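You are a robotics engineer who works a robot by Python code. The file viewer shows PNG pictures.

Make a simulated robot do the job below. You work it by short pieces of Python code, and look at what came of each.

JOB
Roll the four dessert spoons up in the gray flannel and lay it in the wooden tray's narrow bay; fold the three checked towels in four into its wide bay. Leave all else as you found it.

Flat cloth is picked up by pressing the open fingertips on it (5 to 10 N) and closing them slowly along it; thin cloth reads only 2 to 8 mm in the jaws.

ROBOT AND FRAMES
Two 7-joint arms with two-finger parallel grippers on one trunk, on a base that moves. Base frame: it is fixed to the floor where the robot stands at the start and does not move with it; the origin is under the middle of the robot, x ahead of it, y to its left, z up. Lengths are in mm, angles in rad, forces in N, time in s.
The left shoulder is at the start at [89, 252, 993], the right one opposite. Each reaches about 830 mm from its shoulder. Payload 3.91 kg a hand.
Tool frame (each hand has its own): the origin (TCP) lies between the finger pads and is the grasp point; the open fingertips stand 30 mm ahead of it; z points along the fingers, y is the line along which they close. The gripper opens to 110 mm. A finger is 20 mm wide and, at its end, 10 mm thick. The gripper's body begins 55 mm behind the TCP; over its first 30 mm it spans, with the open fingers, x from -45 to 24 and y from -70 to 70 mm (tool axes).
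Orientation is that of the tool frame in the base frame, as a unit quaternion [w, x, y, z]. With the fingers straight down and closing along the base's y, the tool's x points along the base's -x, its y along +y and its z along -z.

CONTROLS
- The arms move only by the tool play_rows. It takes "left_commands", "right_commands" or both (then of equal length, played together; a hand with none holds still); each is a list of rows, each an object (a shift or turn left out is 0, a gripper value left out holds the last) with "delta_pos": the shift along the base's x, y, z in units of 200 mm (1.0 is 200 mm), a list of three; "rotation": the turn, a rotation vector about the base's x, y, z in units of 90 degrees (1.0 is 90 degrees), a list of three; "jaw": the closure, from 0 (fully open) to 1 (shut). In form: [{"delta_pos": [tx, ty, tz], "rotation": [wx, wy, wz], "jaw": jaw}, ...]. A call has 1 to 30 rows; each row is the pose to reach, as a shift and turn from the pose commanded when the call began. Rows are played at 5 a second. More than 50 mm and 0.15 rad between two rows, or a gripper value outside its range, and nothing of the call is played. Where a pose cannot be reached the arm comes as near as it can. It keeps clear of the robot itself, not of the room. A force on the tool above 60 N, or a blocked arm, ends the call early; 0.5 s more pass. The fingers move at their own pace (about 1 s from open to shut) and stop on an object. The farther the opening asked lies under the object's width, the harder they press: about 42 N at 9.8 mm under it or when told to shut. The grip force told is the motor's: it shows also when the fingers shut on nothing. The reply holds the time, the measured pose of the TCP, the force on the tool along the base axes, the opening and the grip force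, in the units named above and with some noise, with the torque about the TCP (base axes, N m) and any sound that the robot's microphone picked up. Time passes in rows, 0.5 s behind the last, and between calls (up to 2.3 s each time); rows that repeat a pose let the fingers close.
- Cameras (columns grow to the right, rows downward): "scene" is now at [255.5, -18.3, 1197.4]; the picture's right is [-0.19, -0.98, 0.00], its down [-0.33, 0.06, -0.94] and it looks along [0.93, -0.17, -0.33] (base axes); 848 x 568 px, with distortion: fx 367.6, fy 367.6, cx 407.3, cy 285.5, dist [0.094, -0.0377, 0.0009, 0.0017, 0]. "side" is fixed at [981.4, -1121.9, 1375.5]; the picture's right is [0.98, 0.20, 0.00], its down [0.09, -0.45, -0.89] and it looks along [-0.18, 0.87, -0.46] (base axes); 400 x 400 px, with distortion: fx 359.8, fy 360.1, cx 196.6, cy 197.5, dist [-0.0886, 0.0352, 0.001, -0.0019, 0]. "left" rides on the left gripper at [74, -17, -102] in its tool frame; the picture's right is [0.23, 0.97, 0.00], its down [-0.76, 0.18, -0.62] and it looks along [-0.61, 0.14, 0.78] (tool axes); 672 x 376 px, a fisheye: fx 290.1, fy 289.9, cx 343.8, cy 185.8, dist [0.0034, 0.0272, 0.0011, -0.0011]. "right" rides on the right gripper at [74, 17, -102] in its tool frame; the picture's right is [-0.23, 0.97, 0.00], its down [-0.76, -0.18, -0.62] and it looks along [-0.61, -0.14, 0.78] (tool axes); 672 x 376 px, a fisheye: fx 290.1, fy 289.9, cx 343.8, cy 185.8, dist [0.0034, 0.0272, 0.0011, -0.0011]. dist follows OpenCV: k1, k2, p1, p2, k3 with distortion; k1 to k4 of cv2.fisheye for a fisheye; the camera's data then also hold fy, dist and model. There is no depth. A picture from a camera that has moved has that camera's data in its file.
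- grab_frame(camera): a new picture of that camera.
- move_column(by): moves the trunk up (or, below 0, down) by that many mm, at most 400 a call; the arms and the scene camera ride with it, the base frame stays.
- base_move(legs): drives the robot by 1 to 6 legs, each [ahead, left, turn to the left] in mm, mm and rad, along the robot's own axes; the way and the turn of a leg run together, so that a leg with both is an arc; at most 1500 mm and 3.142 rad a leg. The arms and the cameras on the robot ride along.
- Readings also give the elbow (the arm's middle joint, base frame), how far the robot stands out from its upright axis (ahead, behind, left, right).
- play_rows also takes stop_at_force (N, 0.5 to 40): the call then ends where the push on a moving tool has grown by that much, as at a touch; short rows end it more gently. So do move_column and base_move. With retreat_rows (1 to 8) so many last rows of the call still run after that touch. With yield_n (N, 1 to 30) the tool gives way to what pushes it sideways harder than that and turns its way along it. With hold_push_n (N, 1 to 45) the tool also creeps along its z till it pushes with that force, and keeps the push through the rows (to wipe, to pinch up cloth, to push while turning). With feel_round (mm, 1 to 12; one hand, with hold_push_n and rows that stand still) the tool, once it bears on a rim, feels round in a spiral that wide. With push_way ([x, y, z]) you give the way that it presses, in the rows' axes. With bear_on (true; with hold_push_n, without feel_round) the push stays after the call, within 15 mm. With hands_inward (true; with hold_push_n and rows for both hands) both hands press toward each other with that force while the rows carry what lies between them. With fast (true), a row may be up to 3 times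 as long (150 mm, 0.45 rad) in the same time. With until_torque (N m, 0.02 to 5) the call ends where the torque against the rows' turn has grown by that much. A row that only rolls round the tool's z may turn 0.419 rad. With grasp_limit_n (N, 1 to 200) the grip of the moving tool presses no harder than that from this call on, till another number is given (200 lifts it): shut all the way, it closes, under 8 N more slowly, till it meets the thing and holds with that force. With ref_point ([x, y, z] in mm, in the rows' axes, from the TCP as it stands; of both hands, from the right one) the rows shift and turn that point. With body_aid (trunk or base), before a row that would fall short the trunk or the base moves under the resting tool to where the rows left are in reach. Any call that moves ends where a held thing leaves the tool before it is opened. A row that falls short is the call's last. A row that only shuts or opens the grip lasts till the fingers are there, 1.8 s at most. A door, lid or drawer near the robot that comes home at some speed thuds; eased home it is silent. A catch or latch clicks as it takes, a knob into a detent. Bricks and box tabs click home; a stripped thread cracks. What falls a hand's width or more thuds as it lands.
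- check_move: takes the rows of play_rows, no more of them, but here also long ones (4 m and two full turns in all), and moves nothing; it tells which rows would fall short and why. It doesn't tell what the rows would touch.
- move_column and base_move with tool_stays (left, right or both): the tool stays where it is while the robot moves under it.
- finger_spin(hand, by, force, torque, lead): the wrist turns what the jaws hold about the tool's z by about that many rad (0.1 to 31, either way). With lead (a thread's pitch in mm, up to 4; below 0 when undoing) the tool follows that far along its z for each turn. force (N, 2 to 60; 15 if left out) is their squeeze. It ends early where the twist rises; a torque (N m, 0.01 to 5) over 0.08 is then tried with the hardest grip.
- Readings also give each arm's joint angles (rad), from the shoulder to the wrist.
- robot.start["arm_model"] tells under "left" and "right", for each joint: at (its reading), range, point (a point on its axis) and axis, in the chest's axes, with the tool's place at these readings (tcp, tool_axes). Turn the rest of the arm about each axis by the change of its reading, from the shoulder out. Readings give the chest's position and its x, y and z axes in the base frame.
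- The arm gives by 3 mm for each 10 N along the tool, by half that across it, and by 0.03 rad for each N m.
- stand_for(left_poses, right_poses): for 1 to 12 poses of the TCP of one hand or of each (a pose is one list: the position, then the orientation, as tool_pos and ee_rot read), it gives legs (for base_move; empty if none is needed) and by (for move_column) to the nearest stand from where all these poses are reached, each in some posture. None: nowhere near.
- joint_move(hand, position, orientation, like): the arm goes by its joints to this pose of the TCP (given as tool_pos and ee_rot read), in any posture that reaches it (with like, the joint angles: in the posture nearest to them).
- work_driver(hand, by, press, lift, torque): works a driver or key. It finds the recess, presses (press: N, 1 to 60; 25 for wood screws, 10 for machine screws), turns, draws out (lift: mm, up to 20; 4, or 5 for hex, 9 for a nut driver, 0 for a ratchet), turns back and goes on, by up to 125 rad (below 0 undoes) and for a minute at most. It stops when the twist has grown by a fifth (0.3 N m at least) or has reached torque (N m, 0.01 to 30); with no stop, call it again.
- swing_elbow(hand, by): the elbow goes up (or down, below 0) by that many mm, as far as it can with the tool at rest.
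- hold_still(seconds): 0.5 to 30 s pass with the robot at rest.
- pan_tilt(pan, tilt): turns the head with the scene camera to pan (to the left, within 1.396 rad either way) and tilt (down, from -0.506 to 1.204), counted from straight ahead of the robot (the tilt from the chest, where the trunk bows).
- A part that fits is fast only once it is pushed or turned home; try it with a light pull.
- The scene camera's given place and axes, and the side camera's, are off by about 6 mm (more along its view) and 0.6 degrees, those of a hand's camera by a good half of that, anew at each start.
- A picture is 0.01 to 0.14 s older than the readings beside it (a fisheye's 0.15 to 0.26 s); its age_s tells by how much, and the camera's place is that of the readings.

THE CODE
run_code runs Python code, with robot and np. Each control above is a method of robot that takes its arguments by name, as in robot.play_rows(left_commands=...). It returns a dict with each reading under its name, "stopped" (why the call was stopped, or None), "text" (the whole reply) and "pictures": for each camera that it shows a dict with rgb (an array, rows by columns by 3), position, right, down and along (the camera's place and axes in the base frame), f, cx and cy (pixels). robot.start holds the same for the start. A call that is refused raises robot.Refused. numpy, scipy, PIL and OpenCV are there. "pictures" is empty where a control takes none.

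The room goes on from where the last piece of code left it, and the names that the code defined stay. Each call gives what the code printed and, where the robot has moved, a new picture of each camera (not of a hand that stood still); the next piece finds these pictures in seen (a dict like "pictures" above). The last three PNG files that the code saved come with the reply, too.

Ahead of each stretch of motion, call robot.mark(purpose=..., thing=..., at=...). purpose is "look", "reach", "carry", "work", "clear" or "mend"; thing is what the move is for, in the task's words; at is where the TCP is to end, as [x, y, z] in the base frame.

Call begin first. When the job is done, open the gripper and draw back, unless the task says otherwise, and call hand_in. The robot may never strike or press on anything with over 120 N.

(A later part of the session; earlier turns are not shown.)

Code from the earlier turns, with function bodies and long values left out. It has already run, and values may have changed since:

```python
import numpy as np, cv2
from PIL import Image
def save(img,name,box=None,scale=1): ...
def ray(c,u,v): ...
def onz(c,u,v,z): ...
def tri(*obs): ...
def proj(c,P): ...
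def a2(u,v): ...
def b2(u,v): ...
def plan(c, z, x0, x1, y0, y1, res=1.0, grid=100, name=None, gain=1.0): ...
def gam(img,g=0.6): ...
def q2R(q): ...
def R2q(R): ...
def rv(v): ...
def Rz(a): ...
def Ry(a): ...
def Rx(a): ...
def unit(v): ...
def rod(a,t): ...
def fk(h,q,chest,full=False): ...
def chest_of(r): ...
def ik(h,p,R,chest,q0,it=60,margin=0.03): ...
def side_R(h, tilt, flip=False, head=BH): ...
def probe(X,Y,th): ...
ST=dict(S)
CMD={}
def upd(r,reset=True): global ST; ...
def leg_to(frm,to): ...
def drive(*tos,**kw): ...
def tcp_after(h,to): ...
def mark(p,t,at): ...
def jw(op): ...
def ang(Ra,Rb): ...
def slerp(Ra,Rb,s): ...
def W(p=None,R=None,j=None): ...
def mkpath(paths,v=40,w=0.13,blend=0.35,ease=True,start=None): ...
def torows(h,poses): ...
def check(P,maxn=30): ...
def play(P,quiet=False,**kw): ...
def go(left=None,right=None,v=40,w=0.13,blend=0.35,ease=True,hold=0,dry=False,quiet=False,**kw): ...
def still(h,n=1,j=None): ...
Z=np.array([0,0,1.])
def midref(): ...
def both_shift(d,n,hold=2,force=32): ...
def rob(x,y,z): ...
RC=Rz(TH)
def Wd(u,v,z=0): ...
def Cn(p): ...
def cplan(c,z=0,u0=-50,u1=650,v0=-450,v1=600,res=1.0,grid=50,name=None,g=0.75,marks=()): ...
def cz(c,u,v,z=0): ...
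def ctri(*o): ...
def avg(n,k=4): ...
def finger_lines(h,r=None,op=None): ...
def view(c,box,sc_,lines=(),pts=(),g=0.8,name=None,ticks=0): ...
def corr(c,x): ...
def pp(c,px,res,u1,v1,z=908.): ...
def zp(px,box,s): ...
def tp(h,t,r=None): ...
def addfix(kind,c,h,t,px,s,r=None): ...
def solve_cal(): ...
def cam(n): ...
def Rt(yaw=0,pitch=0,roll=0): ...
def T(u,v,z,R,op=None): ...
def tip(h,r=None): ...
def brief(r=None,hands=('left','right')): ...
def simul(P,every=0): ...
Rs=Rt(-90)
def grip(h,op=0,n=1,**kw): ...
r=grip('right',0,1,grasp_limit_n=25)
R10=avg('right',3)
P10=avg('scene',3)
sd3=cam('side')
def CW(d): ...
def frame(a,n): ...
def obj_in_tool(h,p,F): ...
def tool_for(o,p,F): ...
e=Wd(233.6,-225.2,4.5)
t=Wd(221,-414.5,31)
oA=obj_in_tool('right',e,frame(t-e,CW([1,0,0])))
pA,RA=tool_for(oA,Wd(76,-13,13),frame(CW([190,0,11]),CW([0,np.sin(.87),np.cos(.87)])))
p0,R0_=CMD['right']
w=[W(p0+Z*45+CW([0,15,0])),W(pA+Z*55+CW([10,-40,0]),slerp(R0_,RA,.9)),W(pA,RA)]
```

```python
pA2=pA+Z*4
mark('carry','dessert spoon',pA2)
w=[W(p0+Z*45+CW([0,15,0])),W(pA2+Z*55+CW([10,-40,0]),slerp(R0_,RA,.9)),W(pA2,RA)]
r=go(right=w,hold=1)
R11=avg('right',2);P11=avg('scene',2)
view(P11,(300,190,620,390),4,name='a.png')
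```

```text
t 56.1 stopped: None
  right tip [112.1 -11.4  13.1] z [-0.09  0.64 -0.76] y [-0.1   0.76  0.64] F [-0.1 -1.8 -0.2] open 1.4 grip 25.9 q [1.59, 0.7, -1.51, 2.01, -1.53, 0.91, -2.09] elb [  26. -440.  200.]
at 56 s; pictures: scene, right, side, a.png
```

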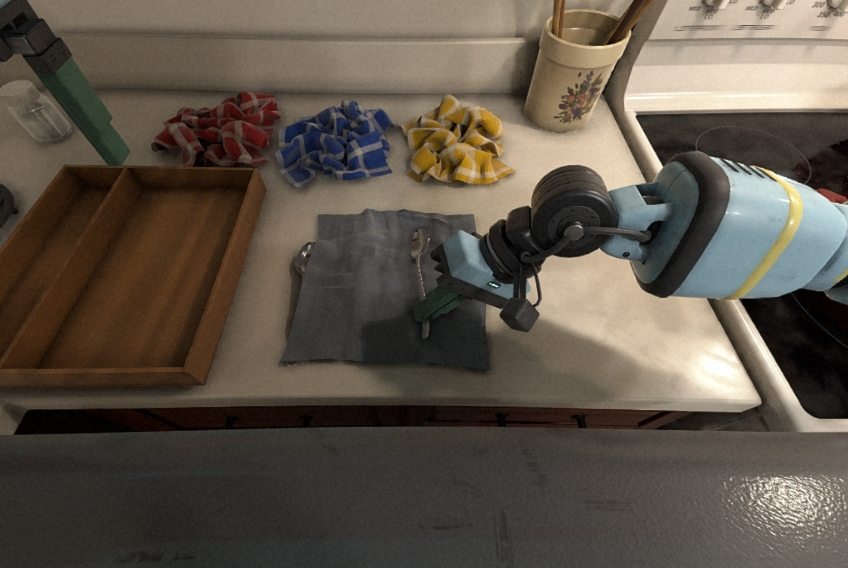

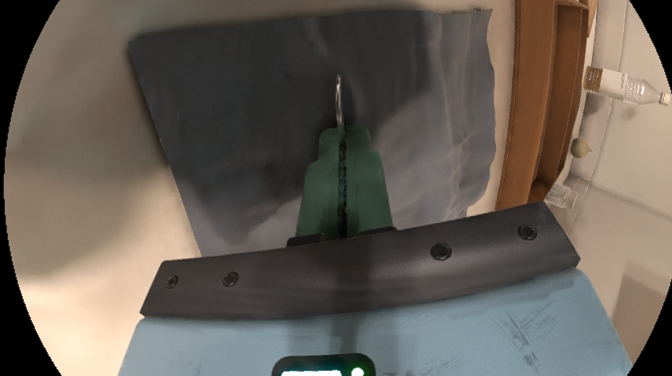

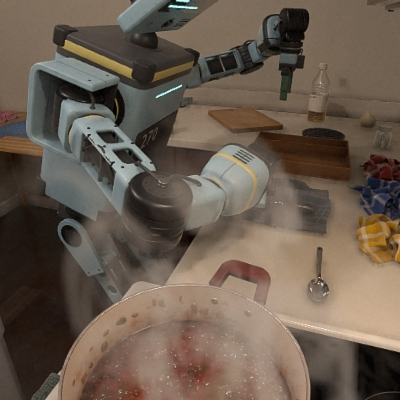

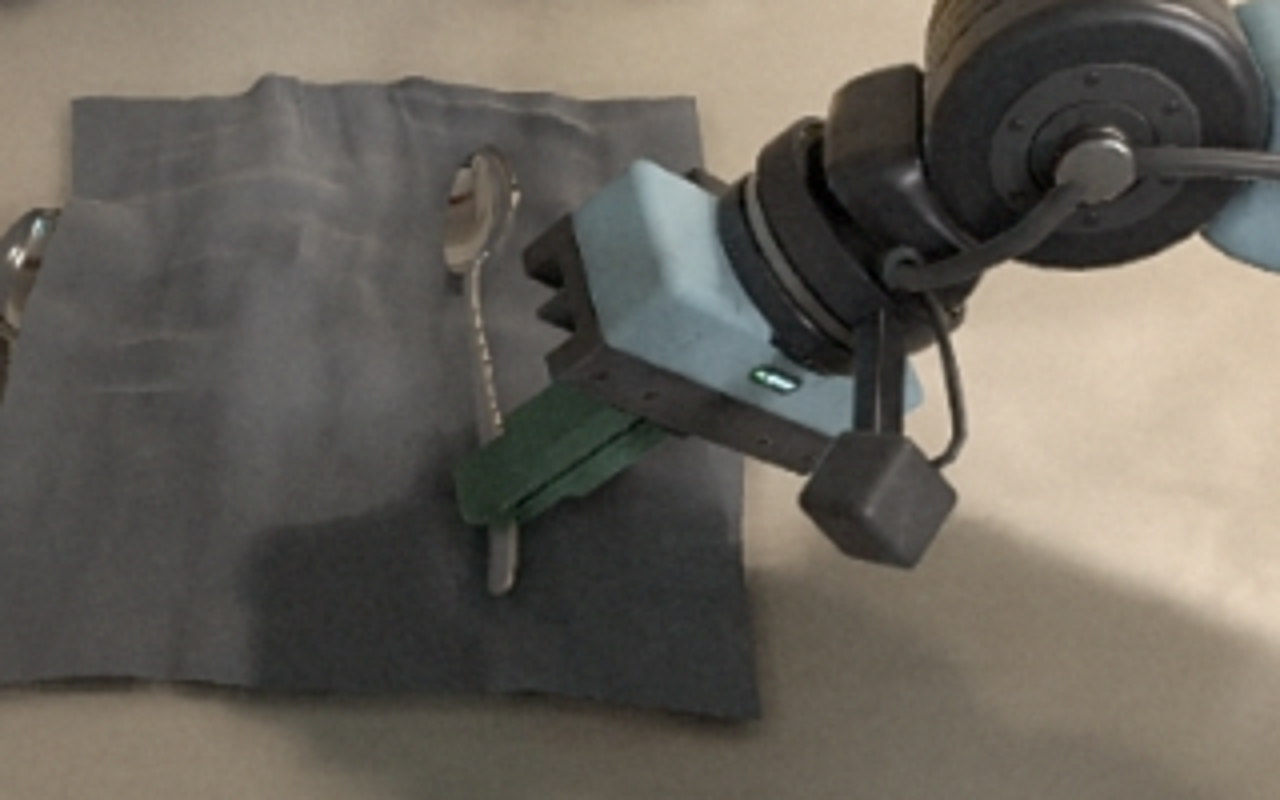

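```python
mark('clear','dessert spoon',pA2-RA[:,2]*30)
r=grip('right',14,1,quiet=True)
mark('reach','dessert spoon',Wd(289,-212,32))
w=[W(pA2-RA[:,2]*30,RA,jw(14)),T(200,-150,75,Rt(-60,0,10),50),T(289,-212,40,Rs,52),T(289,-212,1.5,Rs,52)]
r=go(right=w,hold=1)
P12=avg('scene',2)
view(P12,(300,190,620,390),4,name='a.png')
```

```text
t 60.6 stopped: None
  right tip [ 288.6 -212.     2.3] z [-0. -0. -1.] y [ 1.  0. -0.] F [-0.7 -0.4  1.3] open 52.9 grip 0.1 q [1.87, 0.59, -1.68, 1.4, -1.59, 1.43, -0.76] elb [  57. -411.  267.]
at 61 s; pictures: scene, right, side, a.png
```

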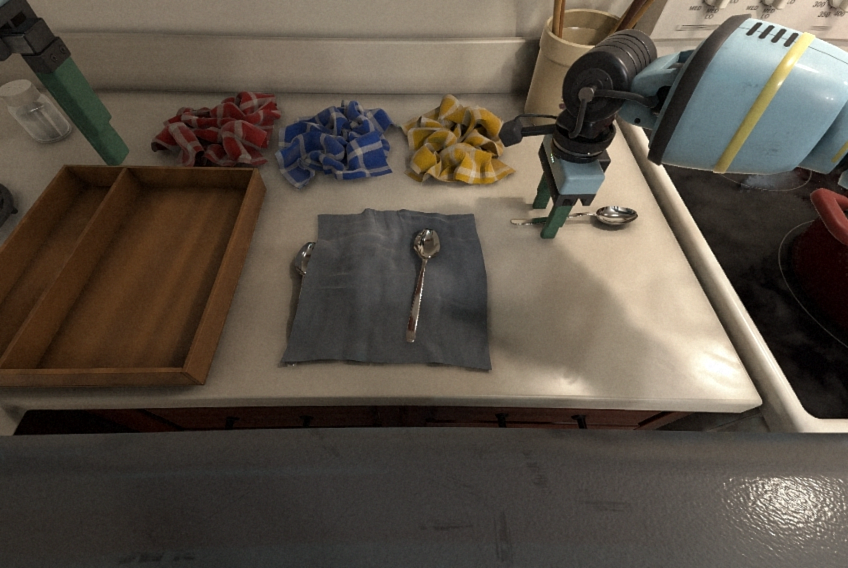

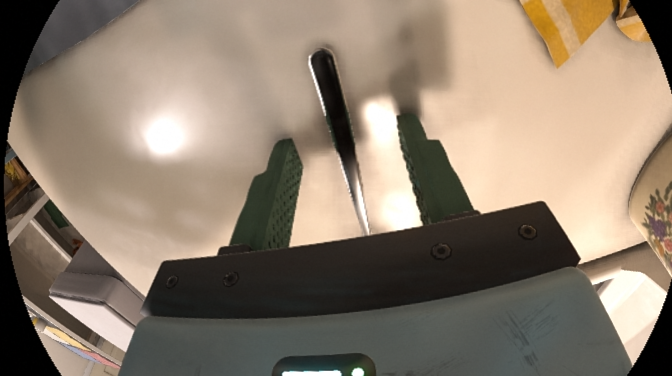

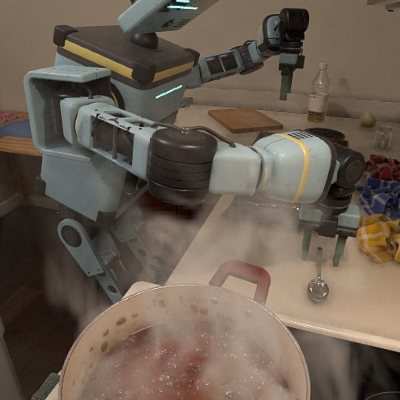

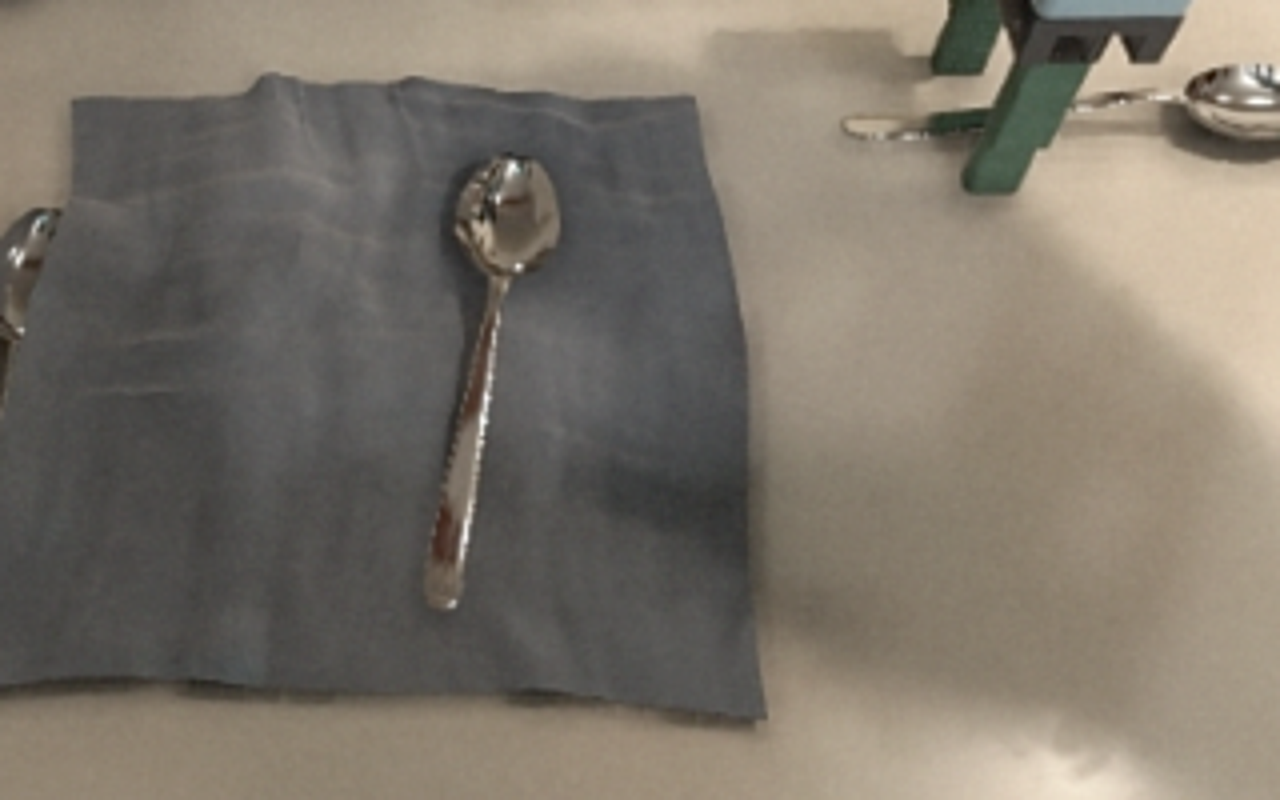

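```python
def ramp(h,ops,dz=0,p=None):
    p0,R=CMD[h];p0=p0 if p is None else p
    return [(p0+Z*dz,R,jw(o)) for o in ops]
mark('reach','dessert spoon',Wd(289,-212,33))
r=play({'right':ramp('right',[42,34,28,24,20,16,12,8,5,5],dz=1.7)},grasp_limit_n=12)
R13=avg('right',2);P13=avg('scene',2)
view(R13,(250,20,450,250),4,name='a.png');view(P13,(490,170,690,270),6,name='b.png')
```

```text
t 64.3 stopped: None
  right tip [ 288.7 -211.9    2.9] z [ 0.  0. -1.] y [1. 0. 0.] F [-0.4 -0.3  0.3] open 10.3 grip 18.2 q [1.87, 0.59, -1.68, 1.4, -1.59, 1.43, -0.76] elb [  58. -411.  268.]
at 64 s; pictures: scene, right, side, a.png, b.png
```

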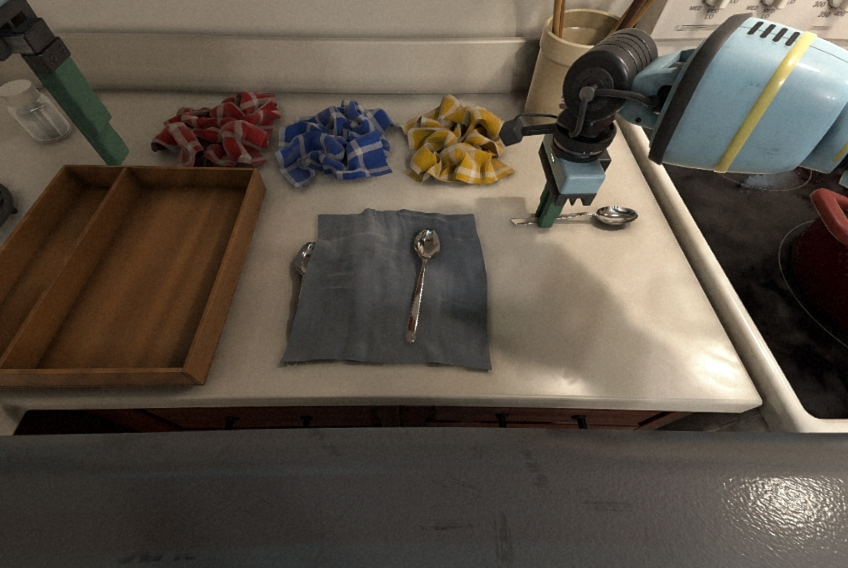

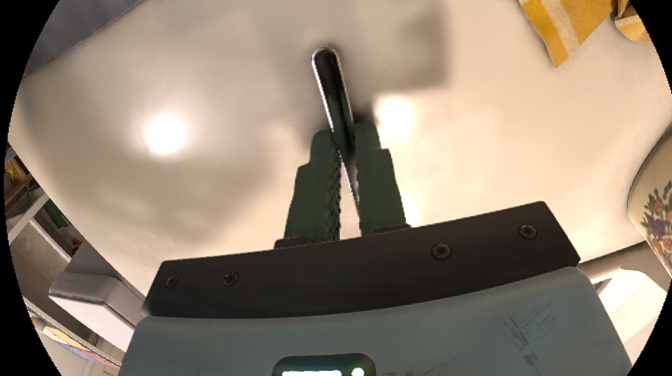

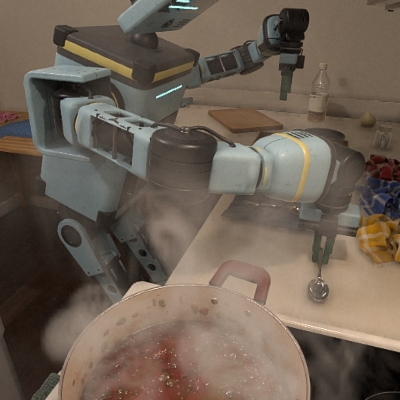

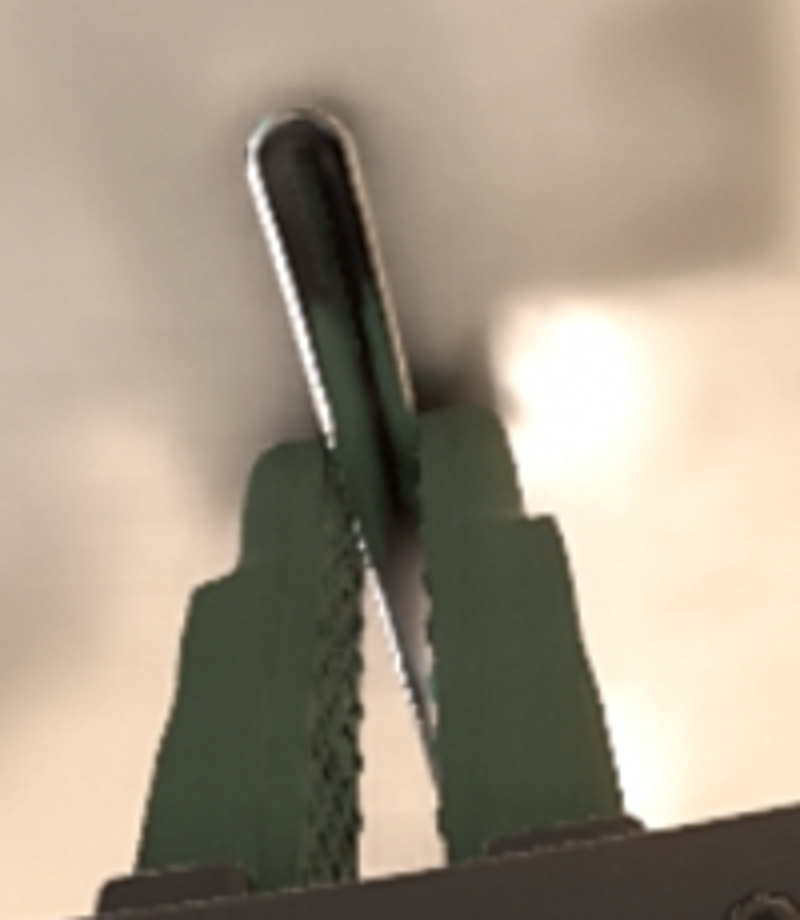

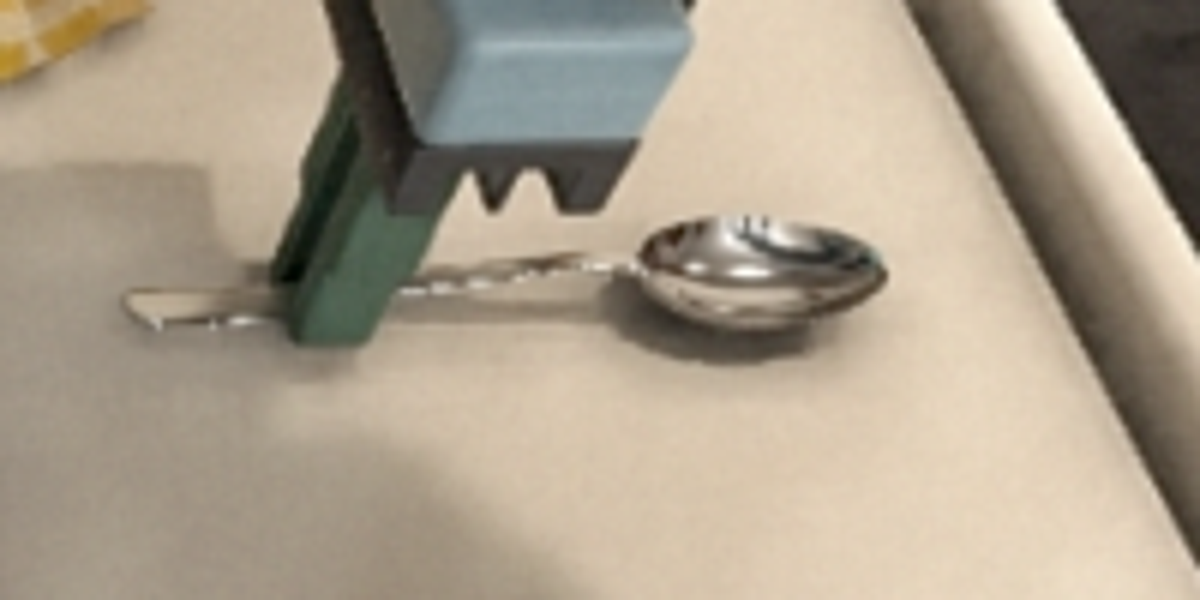

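```python
eA=cz(P12,*zp((442,609),(300,190),4),5);tA=cz(P12,*zp((513,153),(300,190),4),17);bA=cz(P12,*zp((508,214),(300,190),4),18);print(eA,tA,bA,np.linalg.norm(tA-eA))
eB=cz(P13,*zp((125,305),(490,170),6),3);tB=cz(P13,*zp((888,272),(490,170),6),15);print(eB,tB,np.linalg.norm(tB-eB))
yawA=np.degrees(np.arctan2(bA[1]-eA[1],bA[0]-eA[0]));dA=unit([bA[0]-eA[0],bA[1]-eA[1],0]);print(yawA)
g=eA+dA*(52.5)
RBp=Rt(yawA)
w=[T(289,-212,45,Rs),T(g[0]+15,g[1]-25,50,Rt(yawA-5)),T(g[0],g[1],24,RBp)]
mark('carry','dessert spoon',Wd(g[0],g[1],43))
r=go(right=w,hold=1,grasp_limit_n=18)
R14=avg('right',2);P14=avg('scene',2);sd4=avg('side',4)
view(R14,(250,0,450,250),4,name='a.png');view(P14,(340,190,540,390),5,name='b.png')
```

```text
[75.2  2.6  5. ] [260.5 -25.7  17. ] [229.4 -22.9  18. ] 187.83231883784006
[ 287.8 -159.     3. ] [ 284.7 -347.    15. ] 188.40809430595067
-9.390001918868323
t 67.6 stopped: None
  right tip [126.4  -6.   24.2] z [ 0.  0. -1.] y [0.17 0.99 0.  ] F [-0.1 -0.7 -0.7] open 10.3 grip 18.1 q [1.91, 0.27, -1.68, 1.83, -1.61, 1.46, -1.42] elb [  94. -311.  278.]
at 68 s; pictures: scene, right, side, a.png, b.png
```

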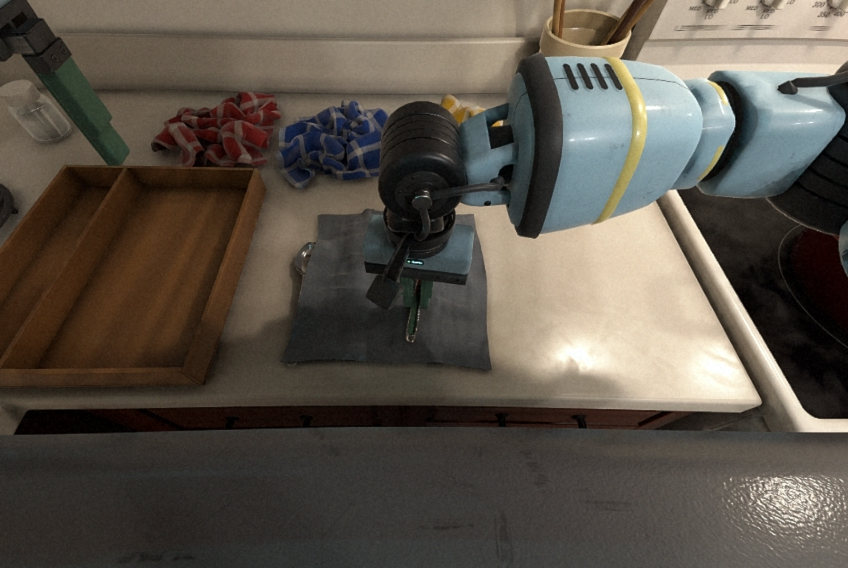

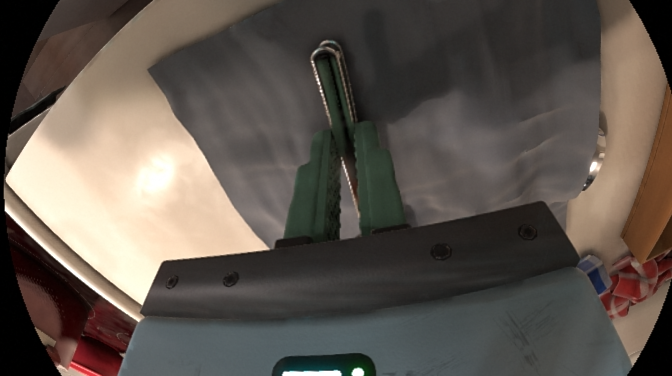

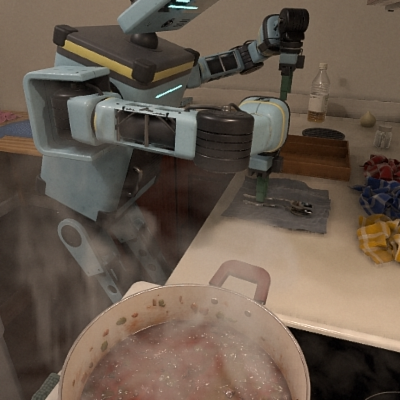

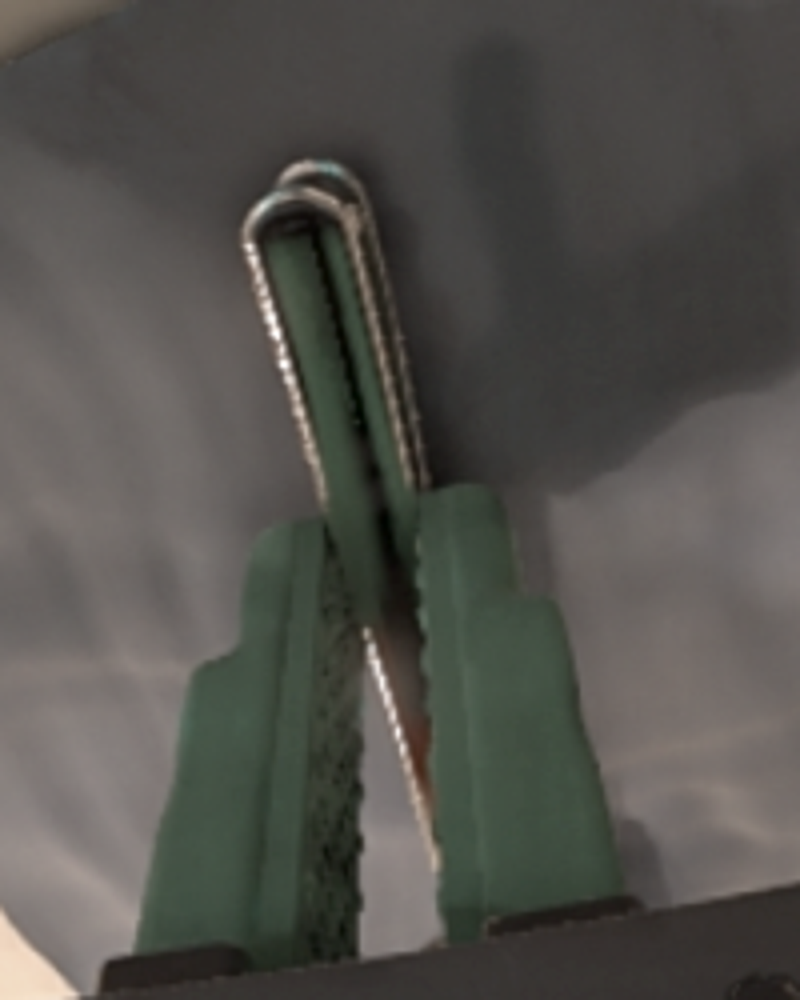

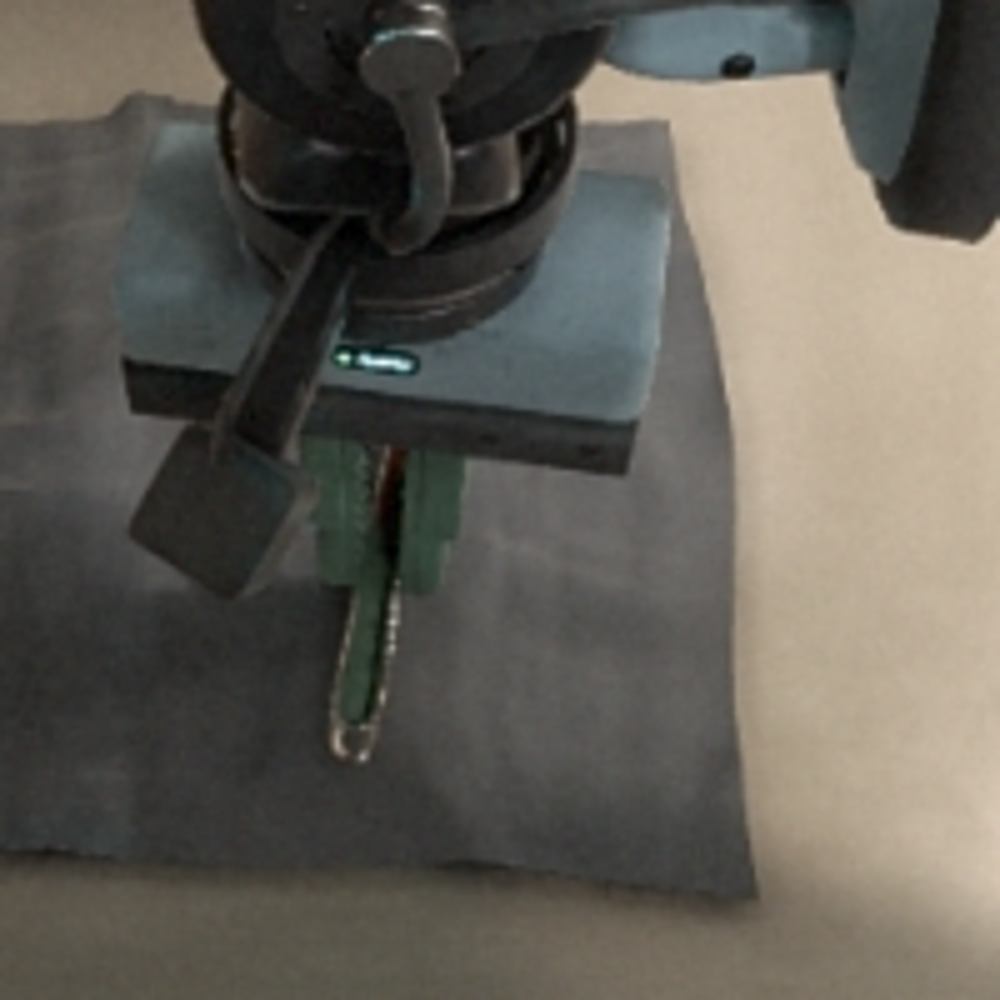

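```python
mark('carry','dessert spoon',Wd(g[0],g[1],42.5))
r=go(right=[T(g[0],g[1],12.5,RBp)],v=8)
sd4=avg('side',4)
mark('clear','dessert spoon',Wd(g[0],g[1],60))
r=grip('right',22,1,quiet=True)
r=go(right=[T(g[0],g[1]-3,40,RBp,30)],v=20)
R15=avg('right',2);P15=avg('scene',2);sd5=avg('side',4)
Image.fromarray(np.vstack([view(sd4,(240,175,340,235),10),view(sd5,(240,175,340,235),10)])).save('a.png')
view(R15,(250,0,450,250),4,name='b.png')
```

```text
t 68.5 stopped: None
  right tip [127.3  -6.1  12.5] z [ 0.  0. -1.] y [0.17 0.99 0.  ] F [-0.5 -0.4 -0.1] open 10.3 grip 18.1 q [1.89, 0.27, -1.7, 1.82, -1.64, 1.45, -1.42] elb [  94. -311.  272.]
t 70.2 stopped: None
  right tip [126.2  -8.9  40.5] z [ 0.  0. -1.] y [0.17 0.99 0.  ] F [-0.6 -0.3  0.1] open 29.9 grip 0.0 q [1.93, 0.28, -1.66, 1.84, -1.58, 1.49, -1.42] elb [  93. -315.  286.]
at 70 s; pictures: scene, right, side, a.png, b.png
```

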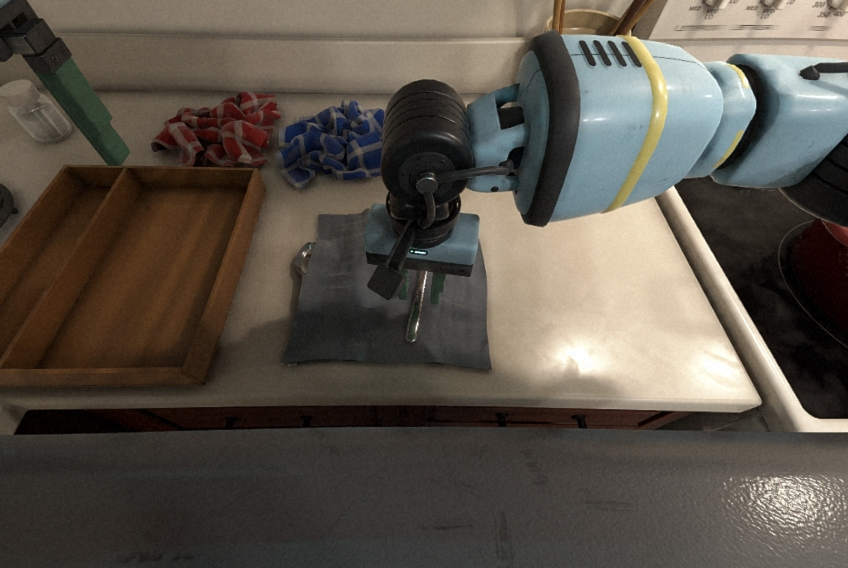

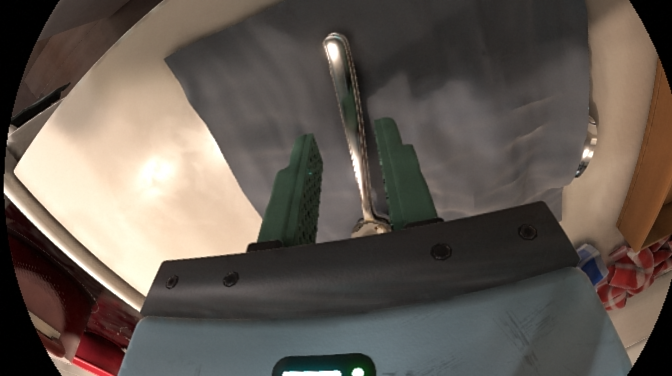

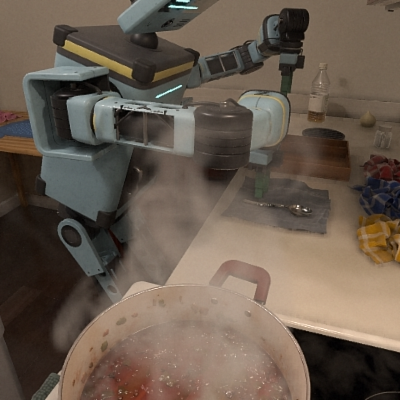

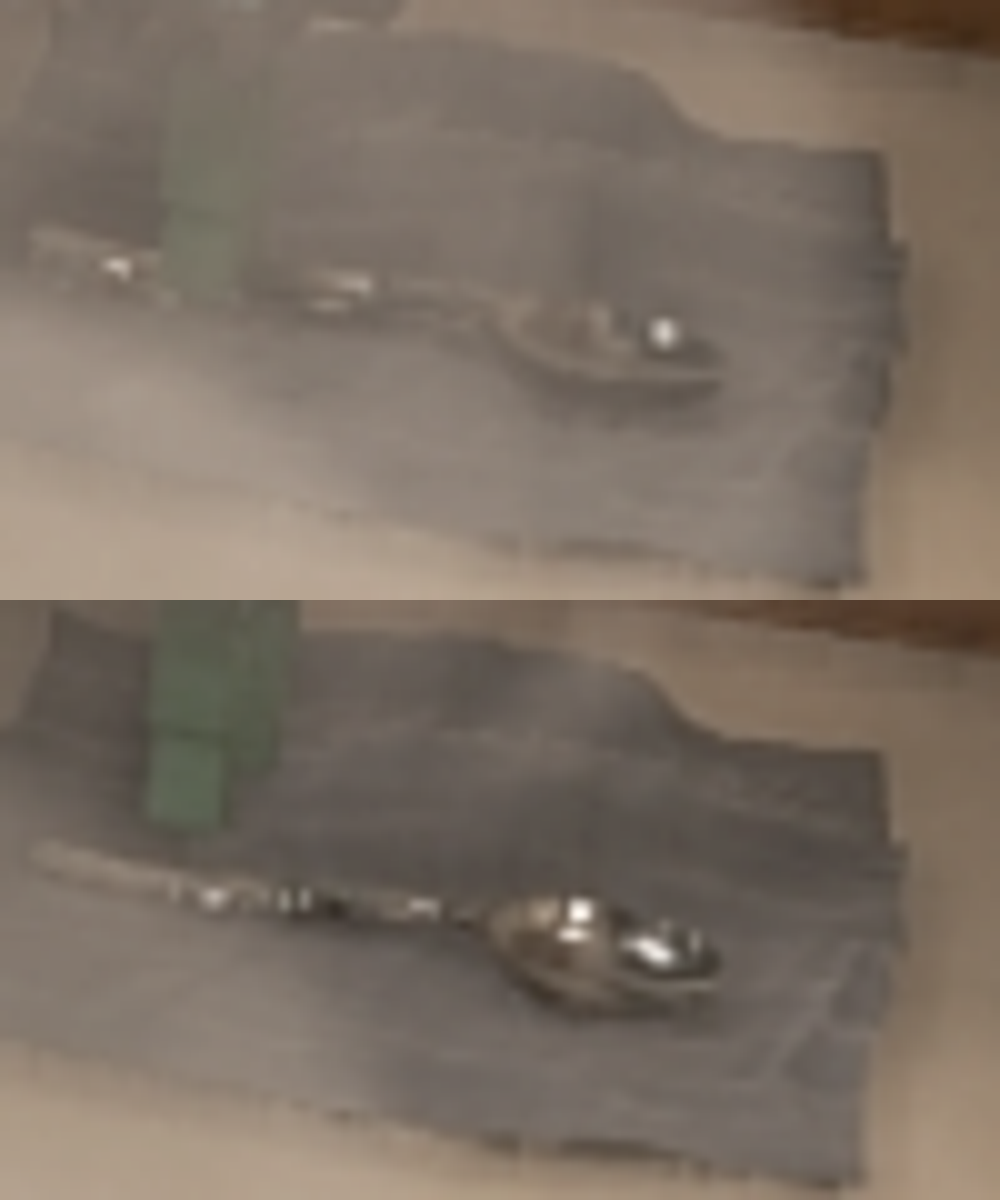

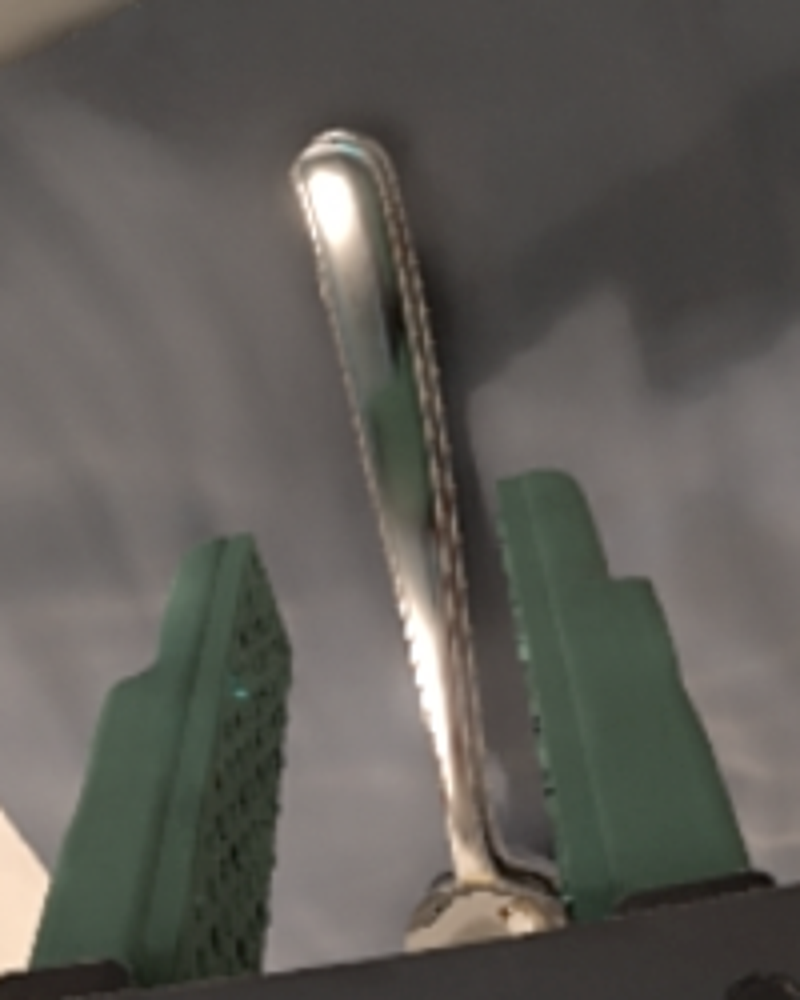

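```python
w=[T(160,-80,45,Rt(-70),100),T(172,-86,22,Rs,110),T(172,-86,7,Rs,110)]
mark('reach','gray flannel',Wd(172,-86,37))
r=go(right=w,v=30)
mark('work','gray flannel',Wd(172,-86,34))
r=play({'right':still('right',3)},hold_push_n=4)
```

```text
t 73.4 stopped: None
  right tip [171.5 -86.5   7.3] z [-0. -0. -1.] y [ 1.  0. -0.] F [-1.  -0.4 -0.3] open 110.0 grip 0.1 q [1.88, 0.48, -1.69, 1.81, -1.64, 1.45, -0.23] elb [  74. -376.  268.]
t 74.5 stopped: None
  right tip [171.8 -86.3   3.6] z [ 0. -0. -1.] y [ 1.   -0.01  0.  ] F [-0.9 -0.5  3.2] open 110.0 grip 0.0 q [1.88, 0.48, -1.7, 1.81, -1.65, 1.44, -0.22] elb [  74. -376.  266.]
at 75 s; pictures: scene, right, side
```

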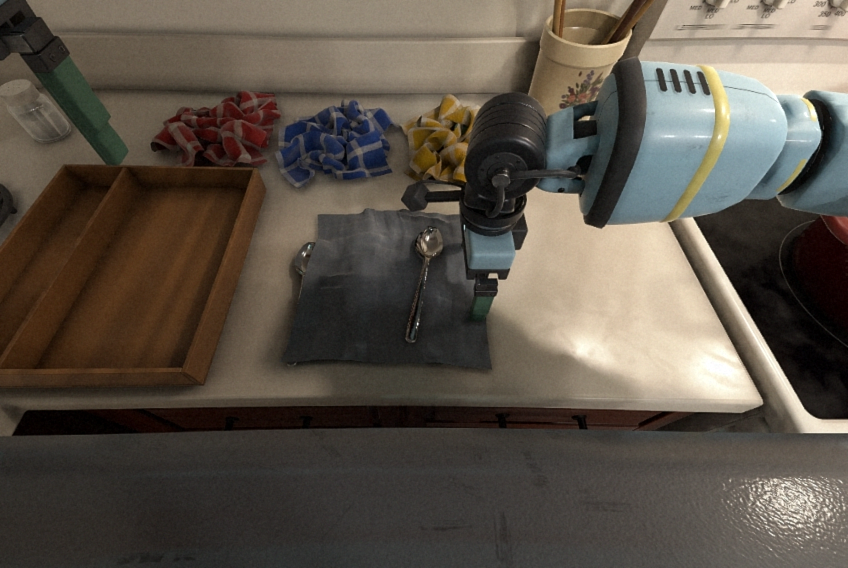

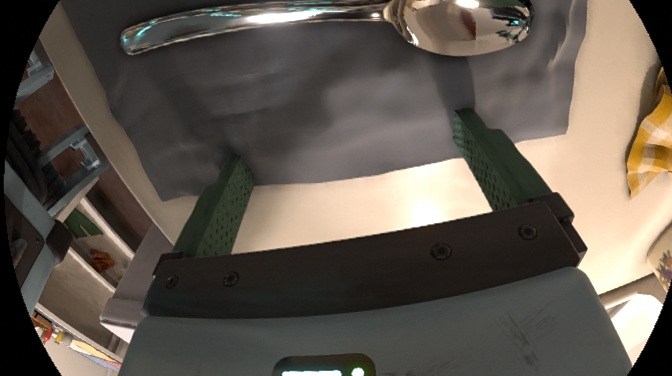

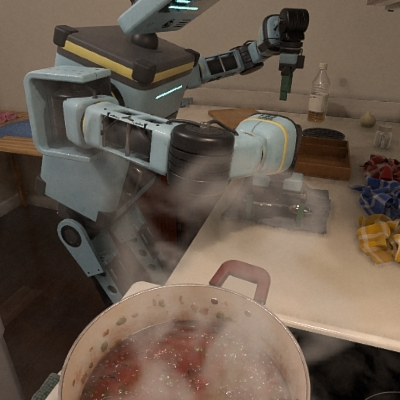

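```python
print(RC.T@ST['right_wrist_torque'])
def slide(h,d,force=6,v=14,**kw):
    p,R=CMD[h];P=mkpath({h:[W(p+CW(d))]},v=v);return play(P,hold_push_n=force,**kw)
mark('work','gray flannel',Wd(172,-156,34))
r=slide('right',[0,-70,0]);print(RC.T@ST['right_wrist_torque'])
P16=avg('scene',2);cplan(P16,z=3,u0=0,u1=380,v0=-320,v1=260,res=.5,name='a.png')
```

```text
[ 0.05552337 -0.12416584  0.02      ]
t 76.1 stopped: None
  right tip [ 172.1 -154.2    3.7] z [ 0.  0. -1.] y [ 1. -0.  0.] F [-0.7  1.1  6.5] open 110.0 grip 0.1 q [1.88, 0.67, -1.7, 1.9, -1.66, 1.43, -0.33] elb [  45. -433.  267.]
[ 0.07780867 -0.14158323  0.01      ]
at 76 s; pictures: scene, right, side, a.png
```

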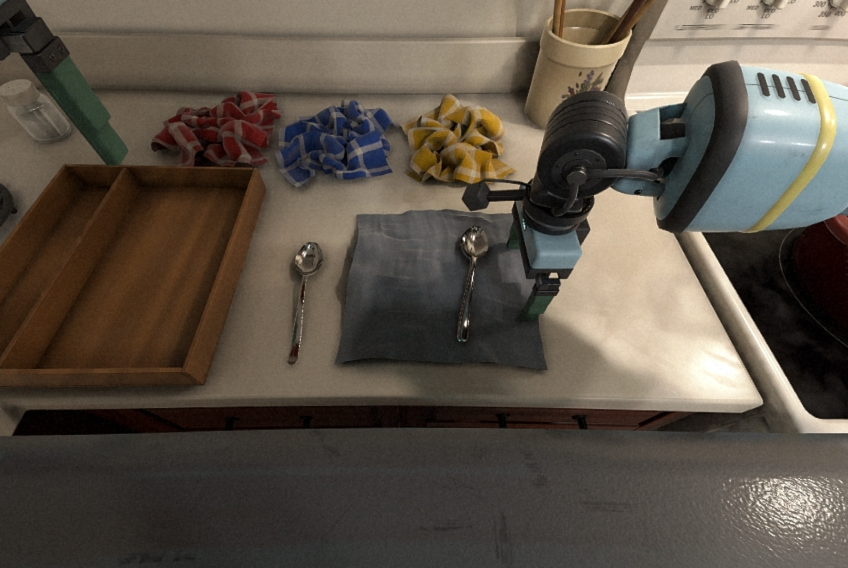

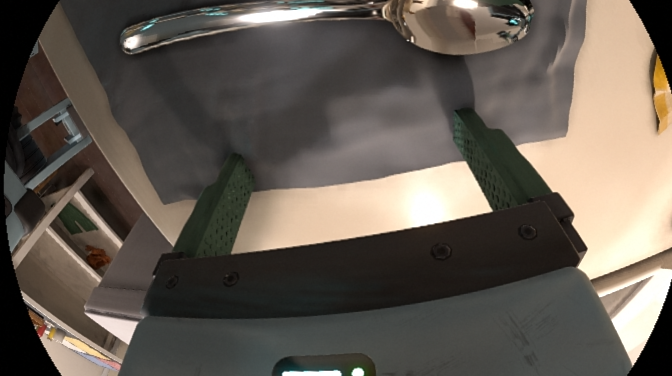

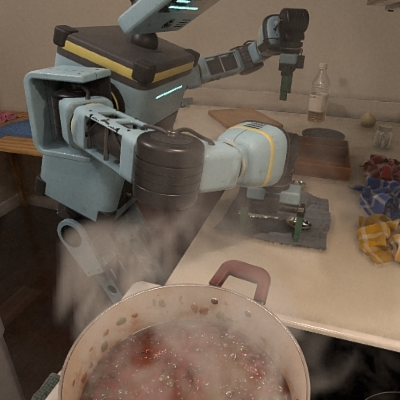

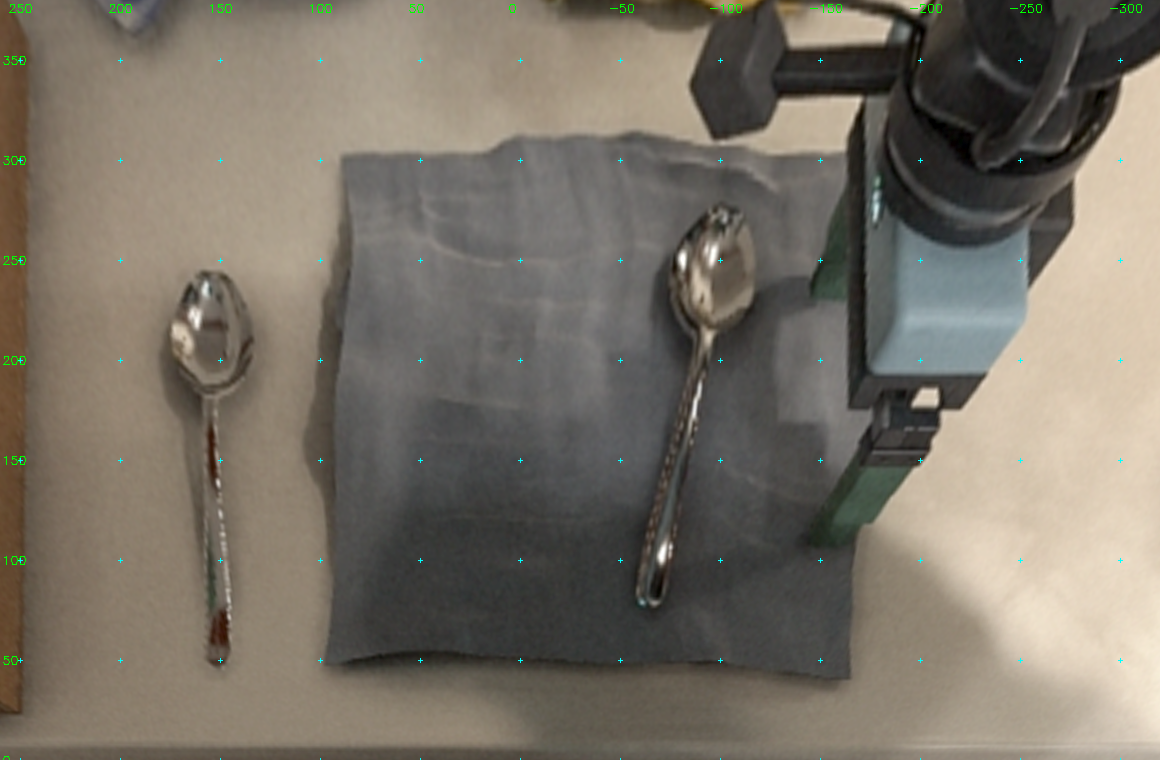

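```python
mark('work','gray flannel',Wd(172,-249,34))
r=slide('right',[0,-95,0])
P17=avg('scene',2);cplan(P17,z=3,u0=0,u1=380,v0=-320,v1=260,res=.5,name='a.png')
```

```text
t 78.2 stopped: None
  right tip [ 171.9 -249.5    3.8] z [ 0.  0. -1.] y [ 1. -0.  0.] F [-1.   0.8  7.1] open 110.0 grip 0.0 q [1.87, 0.92, -1.69, 1.94, -1.66, 1.43, -0.53] elb [ -10. -496.  269.]
at 78 s; pictures: scene, right, side, a.png
```

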